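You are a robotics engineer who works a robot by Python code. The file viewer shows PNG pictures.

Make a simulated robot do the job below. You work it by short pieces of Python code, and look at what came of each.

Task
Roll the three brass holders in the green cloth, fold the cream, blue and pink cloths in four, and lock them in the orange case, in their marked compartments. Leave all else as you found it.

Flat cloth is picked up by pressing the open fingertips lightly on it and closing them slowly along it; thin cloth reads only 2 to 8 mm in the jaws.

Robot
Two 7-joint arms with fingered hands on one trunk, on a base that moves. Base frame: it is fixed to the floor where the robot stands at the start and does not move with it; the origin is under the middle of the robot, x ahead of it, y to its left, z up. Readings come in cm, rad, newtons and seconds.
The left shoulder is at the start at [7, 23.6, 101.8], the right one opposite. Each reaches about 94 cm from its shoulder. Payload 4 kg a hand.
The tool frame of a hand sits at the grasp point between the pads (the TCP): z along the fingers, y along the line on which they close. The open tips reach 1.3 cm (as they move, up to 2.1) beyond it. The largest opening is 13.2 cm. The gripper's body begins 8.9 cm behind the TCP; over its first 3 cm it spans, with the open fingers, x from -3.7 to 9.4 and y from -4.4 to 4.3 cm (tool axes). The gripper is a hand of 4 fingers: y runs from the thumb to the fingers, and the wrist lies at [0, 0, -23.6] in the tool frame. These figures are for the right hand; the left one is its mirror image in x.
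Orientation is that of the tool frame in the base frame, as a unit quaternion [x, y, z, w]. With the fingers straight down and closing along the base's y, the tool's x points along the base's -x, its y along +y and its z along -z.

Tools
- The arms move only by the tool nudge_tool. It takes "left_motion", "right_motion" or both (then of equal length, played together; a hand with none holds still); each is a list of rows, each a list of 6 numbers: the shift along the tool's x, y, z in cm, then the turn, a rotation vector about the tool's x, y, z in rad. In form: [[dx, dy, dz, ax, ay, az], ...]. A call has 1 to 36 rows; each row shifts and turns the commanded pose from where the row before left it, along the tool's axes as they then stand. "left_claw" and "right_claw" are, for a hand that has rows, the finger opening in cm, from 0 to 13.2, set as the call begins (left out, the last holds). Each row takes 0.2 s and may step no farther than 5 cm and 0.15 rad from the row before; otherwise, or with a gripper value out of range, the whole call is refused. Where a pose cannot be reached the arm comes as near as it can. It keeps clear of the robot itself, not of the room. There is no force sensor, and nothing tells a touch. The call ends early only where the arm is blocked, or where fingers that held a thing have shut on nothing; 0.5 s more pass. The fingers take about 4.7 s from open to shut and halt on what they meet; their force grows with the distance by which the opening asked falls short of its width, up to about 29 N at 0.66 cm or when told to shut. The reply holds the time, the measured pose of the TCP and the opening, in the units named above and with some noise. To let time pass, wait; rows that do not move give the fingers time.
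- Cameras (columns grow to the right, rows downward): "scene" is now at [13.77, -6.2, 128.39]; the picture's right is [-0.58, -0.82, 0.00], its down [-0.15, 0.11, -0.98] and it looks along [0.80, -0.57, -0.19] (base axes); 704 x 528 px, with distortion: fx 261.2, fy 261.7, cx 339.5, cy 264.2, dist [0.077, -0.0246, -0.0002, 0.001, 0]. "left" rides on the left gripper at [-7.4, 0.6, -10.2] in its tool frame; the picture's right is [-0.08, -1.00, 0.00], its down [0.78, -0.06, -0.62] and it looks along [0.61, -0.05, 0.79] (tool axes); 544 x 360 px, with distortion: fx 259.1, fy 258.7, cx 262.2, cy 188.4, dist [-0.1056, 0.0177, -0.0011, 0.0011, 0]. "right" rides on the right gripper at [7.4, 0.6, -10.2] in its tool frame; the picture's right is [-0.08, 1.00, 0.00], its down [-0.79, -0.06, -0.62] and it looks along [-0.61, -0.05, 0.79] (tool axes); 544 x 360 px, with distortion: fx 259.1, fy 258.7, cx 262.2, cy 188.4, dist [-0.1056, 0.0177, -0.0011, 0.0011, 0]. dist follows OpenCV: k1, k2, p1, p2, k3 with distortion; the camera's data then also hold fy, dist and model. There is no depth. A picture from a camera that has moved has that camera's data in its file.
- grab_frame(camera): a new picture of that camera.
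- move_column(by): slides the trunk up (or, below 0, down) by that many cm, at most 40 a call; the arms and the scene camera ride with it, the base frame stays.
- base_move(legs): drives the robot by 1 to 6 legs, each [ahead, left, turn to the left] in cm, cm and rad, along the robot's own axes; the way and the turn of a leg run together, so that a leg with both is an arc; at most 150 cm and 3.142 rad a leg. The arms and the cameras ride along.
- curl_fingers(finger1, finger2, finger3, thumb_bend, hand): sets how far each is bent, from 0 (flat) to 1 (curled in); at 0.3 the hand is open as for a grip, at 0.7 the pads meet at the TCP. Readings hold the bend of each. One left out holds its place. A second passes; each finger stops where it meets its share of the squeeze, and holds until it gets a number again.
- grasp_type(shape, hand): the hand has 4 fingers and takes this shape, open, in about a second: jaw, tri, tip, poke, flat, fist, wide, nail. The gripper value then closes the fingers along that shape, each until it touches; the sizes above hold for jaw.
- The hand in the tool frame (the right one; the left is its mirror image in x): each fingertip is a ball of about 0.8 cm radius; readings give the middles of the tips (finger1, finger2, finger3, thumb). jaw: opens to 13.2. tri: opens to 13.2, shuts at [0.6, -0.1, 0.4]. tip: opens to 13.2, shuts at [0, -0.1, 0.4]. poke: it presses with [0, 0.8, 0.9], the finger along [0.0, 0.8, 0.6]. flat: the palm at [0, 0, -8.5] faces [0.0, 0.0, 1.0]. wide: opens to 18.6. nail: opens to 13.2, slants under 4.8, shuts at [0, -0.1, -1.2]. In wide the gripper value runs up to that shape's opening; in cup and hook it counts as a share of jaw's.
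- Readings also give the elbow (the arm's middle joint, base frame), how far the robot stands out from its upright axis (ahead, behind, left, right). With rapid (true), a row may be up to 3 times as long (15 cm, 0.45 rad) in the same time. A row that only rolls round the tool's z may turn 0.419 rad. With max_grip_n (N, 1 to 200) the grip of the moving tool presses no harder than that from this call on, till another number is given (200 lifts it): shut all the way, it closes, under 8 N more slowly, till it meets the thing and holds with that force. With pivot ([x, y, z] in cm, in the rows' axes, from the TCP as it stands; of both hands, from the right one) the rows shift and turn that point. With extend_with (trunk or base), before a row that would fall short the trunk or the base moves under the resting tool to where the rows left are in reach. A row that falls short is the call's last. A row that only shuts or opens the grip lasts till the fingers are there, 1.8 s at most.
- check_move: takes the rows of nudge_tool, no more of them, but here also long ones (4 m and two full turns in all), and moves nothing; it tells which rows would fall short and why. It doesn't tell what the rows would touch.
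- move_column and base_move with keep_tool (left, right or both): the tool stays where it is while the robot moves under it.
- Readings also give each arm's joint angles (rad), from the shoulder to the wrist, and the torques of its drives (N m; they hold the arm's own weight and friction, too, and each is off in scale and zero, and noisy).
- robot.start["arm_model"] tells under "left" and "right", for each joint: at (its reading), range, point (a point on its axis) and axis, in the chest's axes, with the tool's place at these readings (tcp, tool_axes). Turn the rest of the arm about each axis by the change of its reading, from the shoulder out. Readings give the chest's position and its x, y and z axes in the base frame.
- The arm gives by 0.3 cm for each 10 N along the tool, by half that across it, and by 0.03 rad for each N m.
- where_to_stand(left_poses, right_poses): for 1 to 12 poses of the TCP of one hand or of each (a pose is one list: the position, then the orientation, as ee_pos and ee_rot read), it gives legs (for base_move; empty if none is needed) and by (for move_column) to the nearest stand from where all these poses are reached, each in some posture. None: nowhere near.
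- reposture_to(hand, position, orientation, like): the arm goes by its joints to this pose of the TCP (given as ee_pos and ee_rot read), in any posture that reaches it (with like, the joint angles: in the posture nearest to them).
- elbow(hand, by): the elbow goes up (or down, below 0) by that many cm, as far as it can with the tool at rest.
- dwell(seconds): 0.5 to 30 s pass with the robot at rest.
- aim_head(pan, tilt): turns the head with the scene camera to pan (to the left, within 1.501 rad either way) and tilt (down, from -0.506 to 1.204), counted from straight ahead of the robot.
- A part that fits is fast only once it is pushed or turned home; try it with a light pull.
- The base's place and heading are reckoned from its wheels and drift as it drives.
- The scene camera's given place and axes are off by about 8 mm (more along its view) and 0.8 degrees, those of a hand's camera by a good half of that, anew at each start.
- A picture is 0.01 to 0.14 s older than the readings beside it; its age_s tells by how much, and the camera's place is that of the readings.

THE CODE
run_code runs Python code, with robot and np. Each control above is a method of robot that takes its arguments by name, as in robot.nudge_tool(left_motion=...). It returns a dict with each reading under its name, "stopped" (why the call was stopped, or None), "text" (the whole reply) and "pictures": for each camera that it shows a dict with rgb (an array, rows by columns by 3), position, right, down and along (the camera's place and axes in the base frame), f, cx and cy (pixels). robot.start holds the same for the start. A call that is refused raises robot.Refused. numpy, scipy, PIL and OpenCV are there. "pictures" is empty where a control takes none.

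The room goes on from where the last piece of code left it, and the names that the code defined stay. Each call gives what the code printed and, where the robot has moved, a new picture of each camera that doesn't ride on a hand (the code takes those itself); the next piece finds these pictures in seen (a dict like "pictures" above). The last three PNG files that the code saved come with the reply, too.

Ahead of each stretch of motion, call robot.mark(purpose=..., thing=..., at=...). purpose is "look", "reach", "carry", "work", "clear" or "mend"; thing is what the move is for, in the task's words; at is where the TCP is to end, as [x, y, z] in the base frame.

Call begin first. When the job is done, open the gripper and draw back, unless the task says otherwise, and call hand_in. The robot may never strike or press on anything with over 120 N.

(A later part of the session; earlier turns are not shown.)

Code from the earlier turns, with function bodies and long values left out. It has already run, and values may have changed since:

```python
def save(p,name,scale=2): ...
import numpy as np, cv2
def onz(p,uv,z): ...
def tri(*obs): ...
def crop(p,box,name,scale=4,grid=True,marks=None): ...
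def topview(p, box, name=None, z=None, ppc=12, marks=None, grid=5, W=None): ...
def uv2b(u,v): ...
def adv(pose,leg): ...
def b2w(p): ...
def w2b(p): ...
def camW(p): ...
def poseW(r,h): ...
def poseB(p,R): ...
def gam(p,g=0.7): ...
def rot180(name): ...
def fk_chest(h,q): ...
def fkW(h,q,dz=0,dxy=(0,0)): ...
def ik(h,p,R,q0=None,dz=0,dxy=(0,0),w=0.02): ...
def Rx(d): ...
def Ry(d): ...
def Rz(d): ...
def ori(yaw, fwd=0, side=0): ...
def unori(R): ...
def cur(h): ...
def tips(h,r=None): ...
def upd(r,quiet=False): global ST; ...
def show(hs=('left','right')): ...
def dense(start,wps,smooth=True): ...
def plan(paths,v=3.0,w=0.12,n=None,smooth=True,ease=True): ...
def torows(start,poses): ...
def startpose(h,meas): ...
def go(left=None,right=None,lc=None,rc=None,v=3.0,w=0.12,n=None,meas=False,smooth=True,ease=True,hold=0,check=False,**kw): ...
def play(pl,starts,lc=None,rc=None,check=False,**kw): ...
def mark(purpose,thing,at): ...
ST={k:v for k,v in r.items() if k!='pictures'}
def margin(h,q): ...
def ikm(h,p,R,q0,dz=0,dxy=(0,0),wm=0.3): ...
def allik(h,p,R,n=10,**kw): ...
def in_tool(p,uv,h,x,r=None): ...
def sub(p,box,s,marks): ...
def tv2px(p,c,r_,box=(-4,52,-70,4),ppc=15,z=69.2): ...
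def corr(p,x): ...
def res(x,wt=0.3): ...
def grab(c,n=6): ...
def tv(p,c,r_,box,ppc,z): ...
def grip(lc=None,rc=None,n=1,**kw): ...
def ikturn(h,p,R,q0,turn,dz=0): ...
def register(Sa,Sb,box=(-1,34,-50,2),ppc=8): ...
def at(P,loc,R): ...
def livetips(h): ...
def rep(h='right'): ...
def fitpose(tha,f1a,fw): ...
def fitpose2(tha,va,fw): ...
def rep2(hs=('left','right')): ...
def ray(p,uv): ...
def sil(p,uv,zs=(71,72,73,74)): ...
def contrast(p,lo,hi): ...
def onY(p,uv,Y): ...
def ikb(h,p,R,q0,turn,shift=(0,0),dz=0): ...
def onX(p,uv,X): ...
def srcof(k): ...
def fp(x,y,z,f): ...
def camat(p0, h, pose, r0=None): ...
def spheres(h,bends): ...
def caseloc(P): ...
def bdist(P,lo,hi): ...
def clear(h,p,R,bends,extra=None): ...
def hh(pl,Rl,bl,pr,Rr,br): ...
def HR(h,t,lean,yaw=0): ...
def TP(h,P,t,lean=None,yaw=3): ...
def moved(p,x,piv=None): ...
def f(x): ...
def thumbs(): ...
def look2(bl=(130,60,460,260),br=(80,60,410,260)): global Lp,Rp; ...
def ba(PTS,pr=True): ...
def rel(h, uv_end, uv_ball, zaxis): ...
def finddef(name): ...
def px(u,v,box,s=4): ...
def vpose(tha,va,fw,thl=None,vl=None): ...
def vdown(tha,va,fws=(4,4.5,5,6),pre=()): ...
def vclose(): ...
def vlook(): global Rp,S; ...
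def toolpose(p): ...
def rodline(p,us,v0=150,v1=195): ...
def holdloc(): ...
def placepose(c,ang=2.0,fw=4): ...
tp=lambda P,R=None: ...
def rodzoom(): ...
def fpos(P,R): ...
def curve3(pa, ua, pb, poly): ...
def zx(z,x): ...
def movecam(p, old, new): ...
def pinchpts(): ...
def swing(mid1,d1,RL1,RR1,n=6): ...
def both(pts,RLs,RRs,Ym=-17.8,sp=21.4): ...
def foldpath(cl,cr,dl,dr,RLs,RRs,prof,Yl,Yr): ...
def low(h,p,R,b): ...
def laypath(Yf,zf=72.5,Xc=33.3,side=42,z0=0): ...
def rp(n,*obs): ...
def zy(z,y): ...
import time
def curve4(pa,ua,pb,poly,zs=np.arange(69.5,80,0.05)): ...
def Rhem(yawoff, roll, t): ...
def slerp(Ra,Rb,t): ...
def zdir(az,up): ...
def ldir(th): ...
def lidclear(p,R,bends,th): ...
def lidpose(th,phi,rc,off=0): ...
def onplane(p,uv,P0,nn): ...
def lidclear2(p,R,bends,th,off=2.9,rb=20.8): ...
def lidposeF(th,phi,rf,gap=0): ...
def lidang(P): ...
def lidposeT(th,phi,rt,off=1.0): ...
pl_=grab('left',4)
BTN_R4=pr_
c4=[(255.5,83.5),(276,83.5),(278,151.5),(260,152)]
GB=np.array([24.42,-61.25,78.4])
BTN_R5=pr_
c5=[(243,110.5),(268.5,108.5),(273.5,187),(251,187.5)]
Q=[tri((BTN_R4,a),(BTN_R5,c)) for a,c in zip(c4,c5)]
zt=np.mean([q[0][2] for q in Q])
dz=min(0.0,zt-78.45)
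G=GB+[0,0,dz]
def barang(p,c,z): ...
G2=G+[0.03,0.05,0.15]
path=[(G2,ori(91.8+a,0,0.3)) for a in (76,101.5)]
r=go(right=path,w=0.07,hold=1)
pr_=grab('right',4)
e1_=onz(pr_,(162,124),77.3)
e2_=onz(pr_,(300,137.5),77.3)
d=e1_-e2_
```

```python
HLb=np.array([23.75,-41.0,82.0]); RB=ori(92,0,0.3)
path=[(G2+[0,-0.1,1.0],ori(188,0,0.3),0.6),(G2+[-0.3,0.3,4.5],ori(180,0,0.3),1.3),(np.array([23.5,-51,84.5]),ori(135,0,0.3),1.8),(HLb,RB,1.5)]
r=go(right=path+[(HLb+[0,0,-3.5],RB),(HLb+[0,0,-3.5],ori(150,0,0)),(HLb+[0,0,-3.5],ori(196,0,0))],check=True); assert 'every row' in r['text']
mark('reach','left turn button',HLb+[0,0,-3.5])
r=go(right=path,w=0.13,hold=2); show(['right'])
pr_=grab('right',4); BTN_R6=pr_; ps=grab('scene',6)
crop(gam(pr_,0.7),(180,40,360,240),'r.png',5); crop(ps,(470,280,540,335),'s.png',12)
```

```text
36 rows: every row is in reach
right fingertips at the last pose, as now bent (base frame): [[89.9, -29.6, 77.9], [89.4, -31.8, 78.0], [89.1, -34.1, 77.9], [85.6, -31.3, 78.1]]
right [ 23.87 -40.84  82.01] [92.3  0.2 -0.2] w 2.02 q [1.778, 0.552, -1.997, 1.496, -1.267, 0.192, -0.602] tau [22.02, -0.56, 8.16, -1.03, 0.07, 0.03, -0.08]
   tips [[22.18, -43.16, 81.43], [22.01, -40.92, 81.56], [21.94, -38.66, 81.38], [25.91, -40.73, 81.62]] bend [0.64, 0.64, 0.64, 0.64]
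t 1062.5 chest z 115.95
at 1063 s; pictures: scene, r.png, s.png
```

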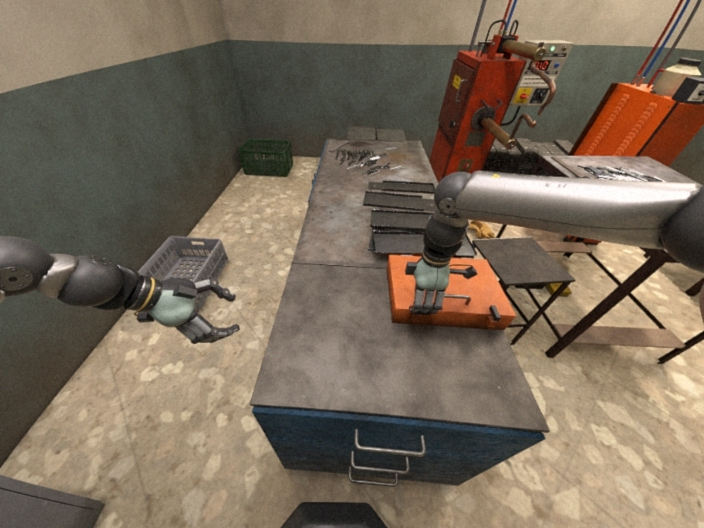

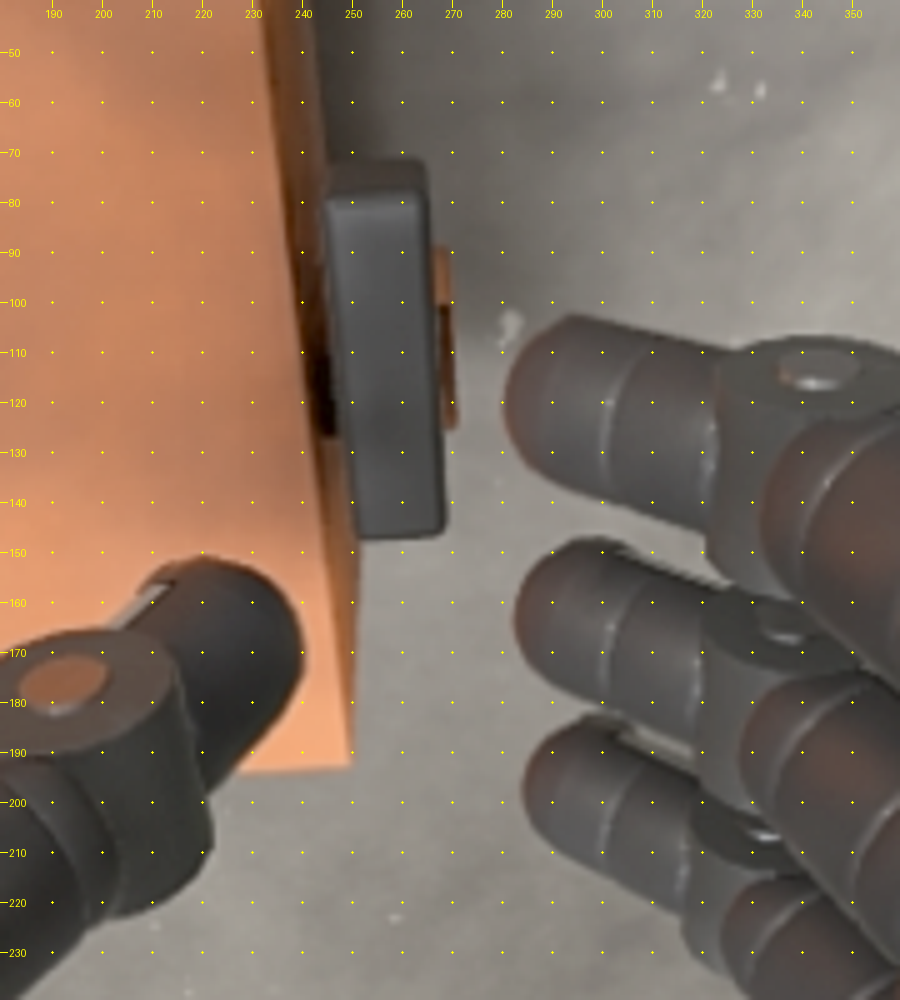

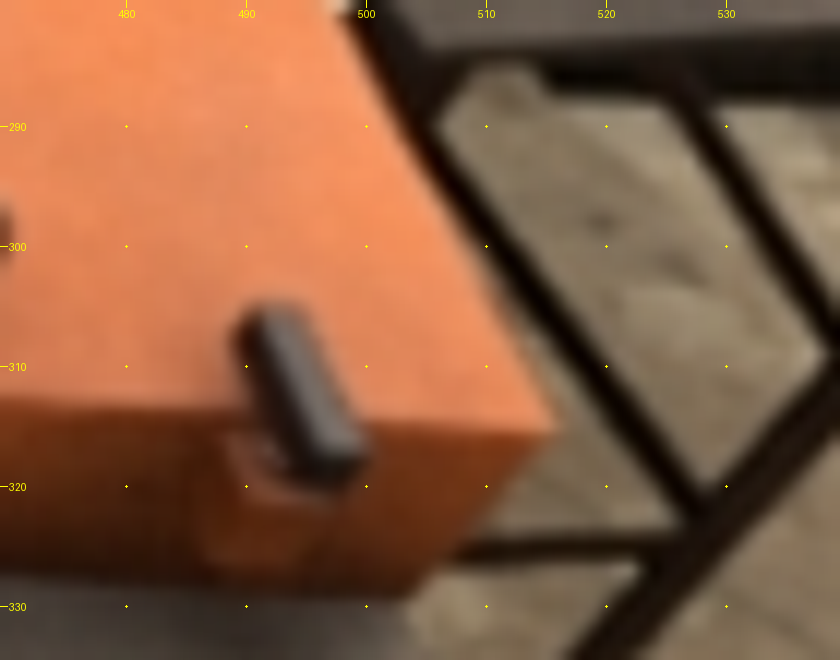

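```python
c6=[(244.5,78.5),(265,77.3),(269,147),(251,147.8)]
A=np.array([onz(pr_,uv,78.65) for uv in c6]); print(np.round(A,2),np.linalg.norm(A[:2].mean(0)-A[2:].mean(0)),barang(pr_,c6,78.65))
A4=np.array([onz(BTN_R4,uv,78.65) for uv in c4])
shift=A.mean(0)-A4.mean(0); print(shift)
GL=GB+shift+[0,-0.05,0.08]; print(GL)
mark('reach','left turn button',GL)
r=go(right=[(GL+[0,0,1.8],RB,0.8),(GL,RB,0.45)],hold=1); rep('right')
pr_=grab('right',4); crop(gam(pr_,0.7),(180,60,360,240),'a.png',5)
```

```text
[[ 24.64 -44.44  78.65]
 [ 23.58 -44.45  78.65]
 [ 23.47 -40.35  78.65]
 [ 24.56 -40.34  78.65]] 4.098915376560515 (np.float64(-88.62390898135546), array([ 24.06, -42.4 ,  78.65]))
[-0.57 19.97  0.  ]
[ 23.85 -41.33  78.48]
cmd z 78.48 meas [ 23.91 -41.2   78.47] [92.3  0.2 -0.3] tau [21.54, -0.59, 7.86, -0.95, 0.08, -0.08, -0.07] tips z [77.9  78.02 77.83 78.08]
at 1064 s; pictures: scene, a.png
```

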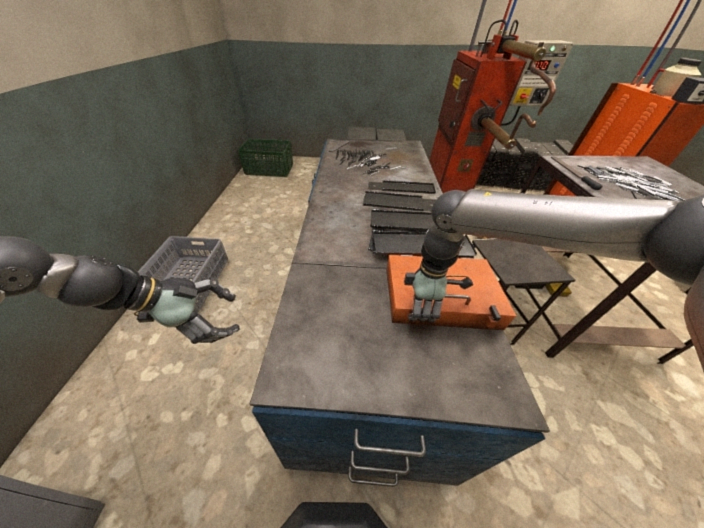

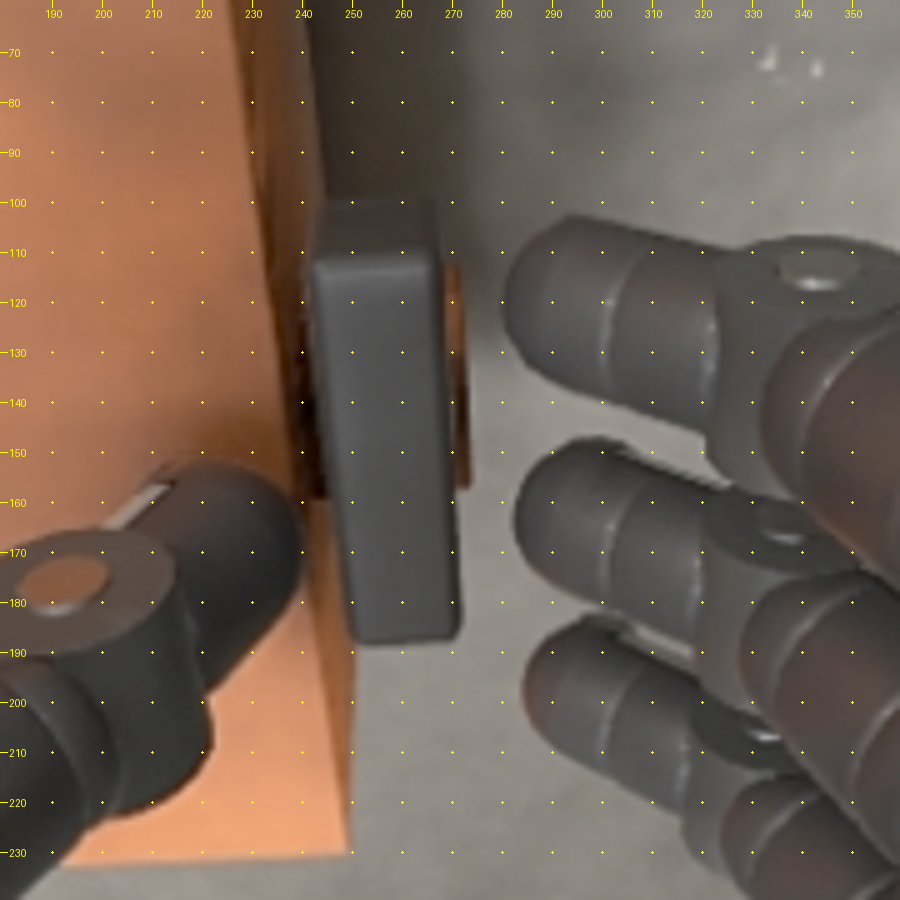

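```python
G2=GL+[0.03,0.0,0.15]
path=[(GL+[0.01,0,0.05],ori(92+25,0,0.3)),(GL+[0.02,0,0.1],ori(92+50,0,0.3)),(G2,ori(92+76,0,0.3)),(G2,ori(92+101,0,0.3))]
r=go(right=path,w=0.08,check=True); assert 'every row' in r['text']
mark('work','left turn button',G2)
r=go(right=path,w=0.08,hold=1); rep('right'); print(ST['right_bend'])
pr_=grab('right',4); ps=grab('scene',4)
crop(gam(pr_,0.7),(160,40,380,260),'r.png',4)
```

```text
24 rows: every row is in reach
right fingertips at the last pose, as now bent (base frame): [[90.1, -29.7, 78.1], [89.7, -32.0, 78.1], [89.3, -34.2, 78.0], [85.9, -31.3, 78.2]]
cmd z 78.63 meas [ 23.86 -41.35  78.64] [-167.    -0.2   -0.3] tau [22.68, -2.74, 8.52, -1.58, 0.89, 0.1, -0.23] tips z [78.18 78.21 78.04 78.23]
[0.63, 0.64, 0.64, 0.64]
at 1070 s; pictures: scene, r.png
```

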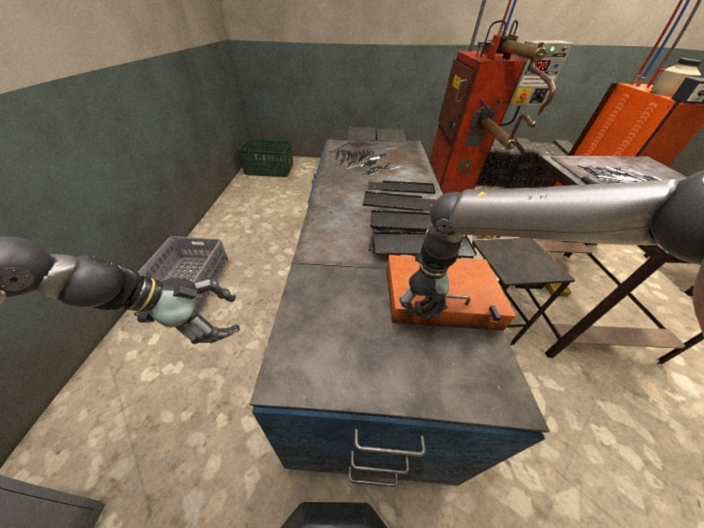

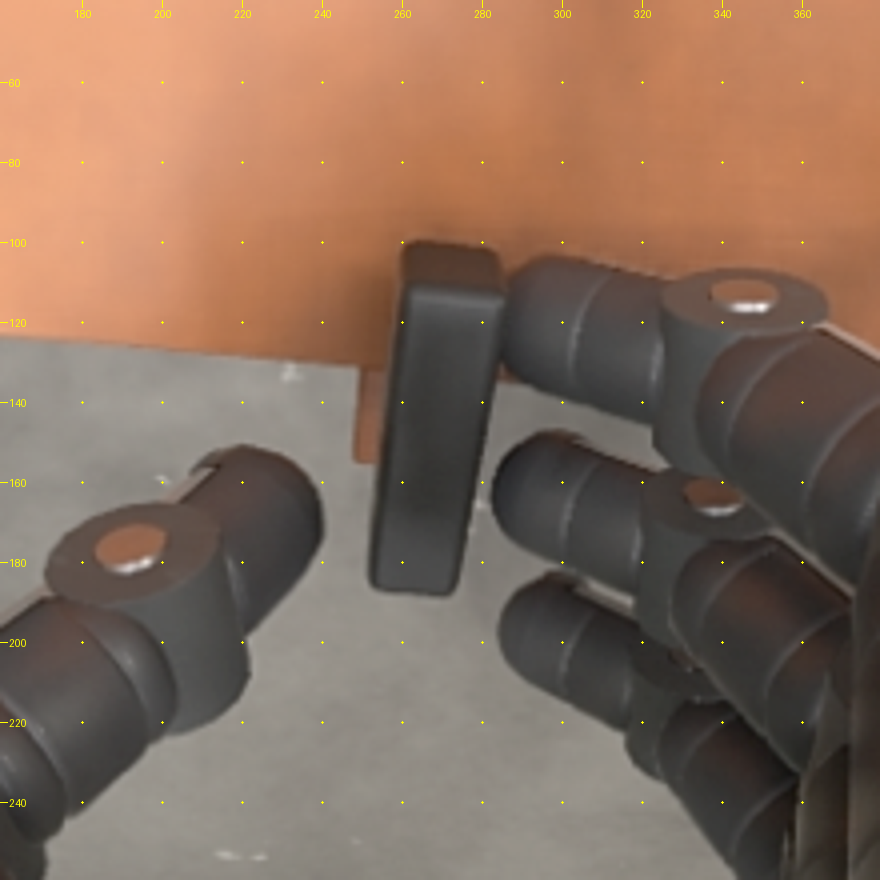

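```python
print(barang(pr_,[(260.5,110.5),(285,112.5),(273.5,188),(251.5,187)],78.65))
path=[(G2+[0,-0.1,1.0],ori(188,0,0.3),0.6),(G2+[-0.5,0,4.5],ori(180,0,0.3),1.3)]
path2=[(np.array([15,-43,89]),ori(140,8,5),2.2),(np.array([6,-48,93]),ori(100,20,12),2.0)]
r=go(right=path+path2,w=0.13,check=True); assert 'every row' in r['text']
mark('clear','orange case',path2[-1][0])
r=go(right=path,w=0.13,ease=False)
r=go(right=path2,w=0.13,rc=8,hold=2); show()
time.sleep(1)
ps=grab('scene',10); pl_=grab('left',6); pr_=grab('right',4)
crop(ps,(370,235,540,345),'s.png',6); crop(gam(pl_,0.8),(205,140,345,250),'l.png',7); save(pr_,'r.png',2)
```

```text
(np.float64(2.580096658701725), array([ 24.86, -41.56,  78.65]))
17 rows: right hand would fall short: row 17 (row 17: joint 4 at its end (1 is at the shoulder); short by 1.0 cm and 0.07 rad; the last pose is in reach with the trunk moved by -10.0 cm; with extend_with the robot looks for a place from which the rows are in reach)
right fingertips at the last pose, as now bent (base frame): [[88.5, -52.7, 91.6], [86.3, -52.1, 91.9], [84.1, -51.5, 92.2], [87.3, -48.7, 93.4]]
Traceback (most recent call last):
  File "code417", line 4, in <module>
    r=go(right=path+path2,w=0.13,check=True); assert 'every row' in r['text']
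                                                     ^^^^^^^^^^^^^^^^^^^^^^^^
AssertionError
at 1070 s; pictures: scene
```

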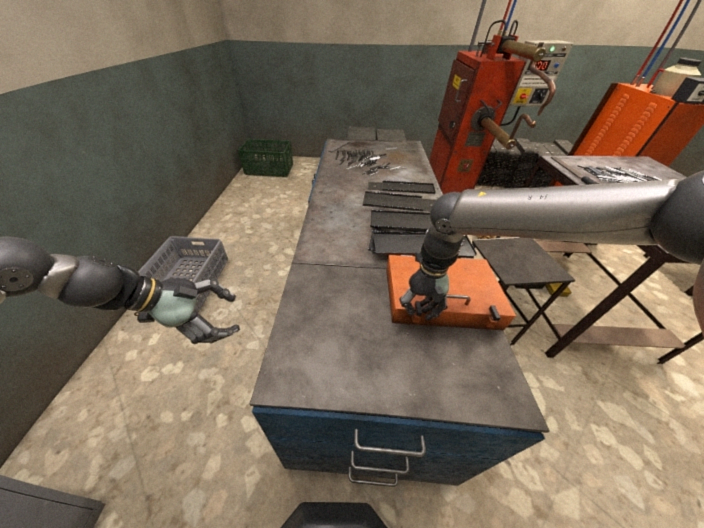

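```python
path2=[(np.array([16,-47,89]),ori(145,2,8),2.2),(np.array([9,-60,92]),ori(105,5,25),2.0)]
r=go(right=path+path2,w=0.13,check=True); assert 'every row' in r['text']
mark('clear','orange case',path2[-1][0])
r=go(right=path,w=0.13,ease=False)
r=go(right=path2,w=0.13,rc=8,hold=2); show()
time.sleep(1)
ps=grab('scene',10); pl_=grab('left',6); pr_=grab('right',4)
crop(ps,(370,235,540,345),'s.png',6); crop(gam(pl_,0.8),(205,140,345,250),'l.png',7); save(pr_,'r.png',2)
```

```text
18 rows: every row is in reach
right fingertips at the last pose, as now bent (base frame): [[100.5, -54.7, 90.4], [98.5, -54.3, 91.3], [96.3, -54.0, 92.1], [99.3, -50.7, 92.1]]
left [11.99  3.88 87.99] [ 90.   20.2 -35.1] w 5.89 q [1.735, 1.367, -1.88, 2.103, -0.766, 0.182, -0.759] tau [12.33, -1.36, 9.82, 0.2, 1.5, 0.29, -0.02]
   tips [[8.56, 4.68, 85.21], [8.73, 2.8, 86.49], [8.74, 0.98, 87.83], [15.85, 4.43, 88.8]] bend [0.52, 0.52, 0.52, 0.52]
right [  9.04 -59.96  92.13] [105.3   4.8  24.6] w 7.9 q [2.107, 1.539, -1.951, 1.963, -1.41, 0.405, -1.258] tau [9.09, -8.43, 9.19, -0.11, 0.68, 0.31, -0.07]
   tips [[5.13, -62.79, 89.87], [4.41, -60.73, 90.82], [3.89, -58.7, 91.59], [13.84, -58.78, 92.64]] bend [0.46, 0.46, 0.46, 0.47]
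t 1074.8 chest z 115.99
at 1075 s; pictures: scene, s.png, l.png, r.png
```

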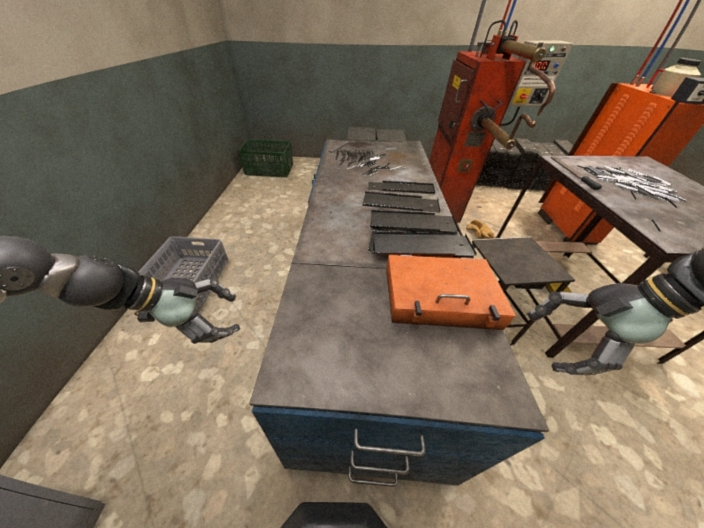

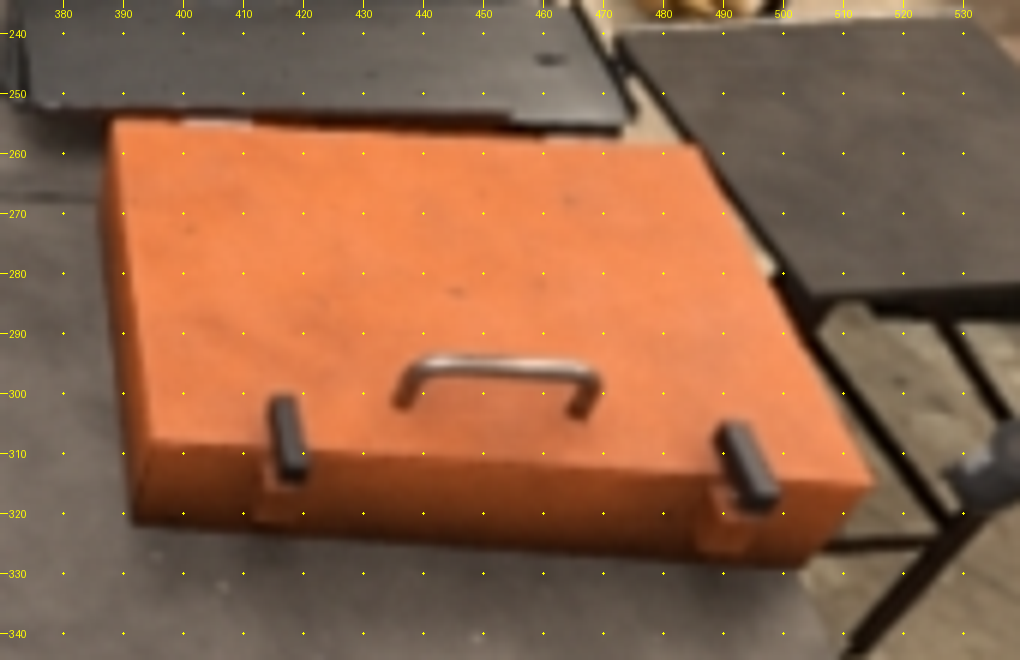

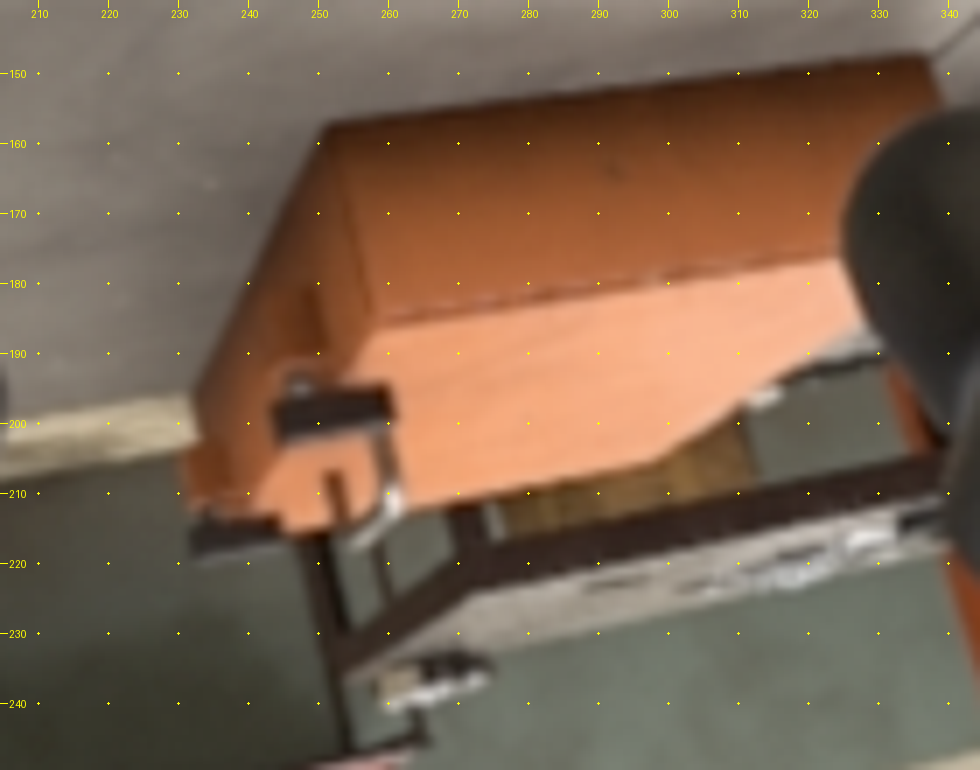

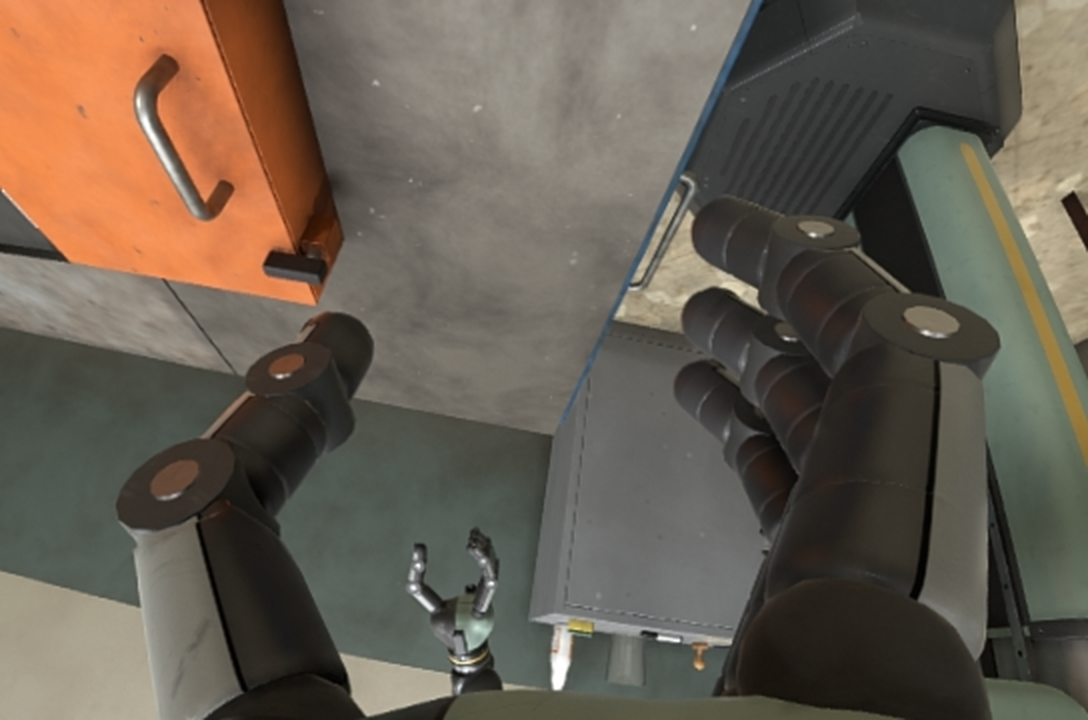

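Request:
hand_in()

```text
Handed in.
```

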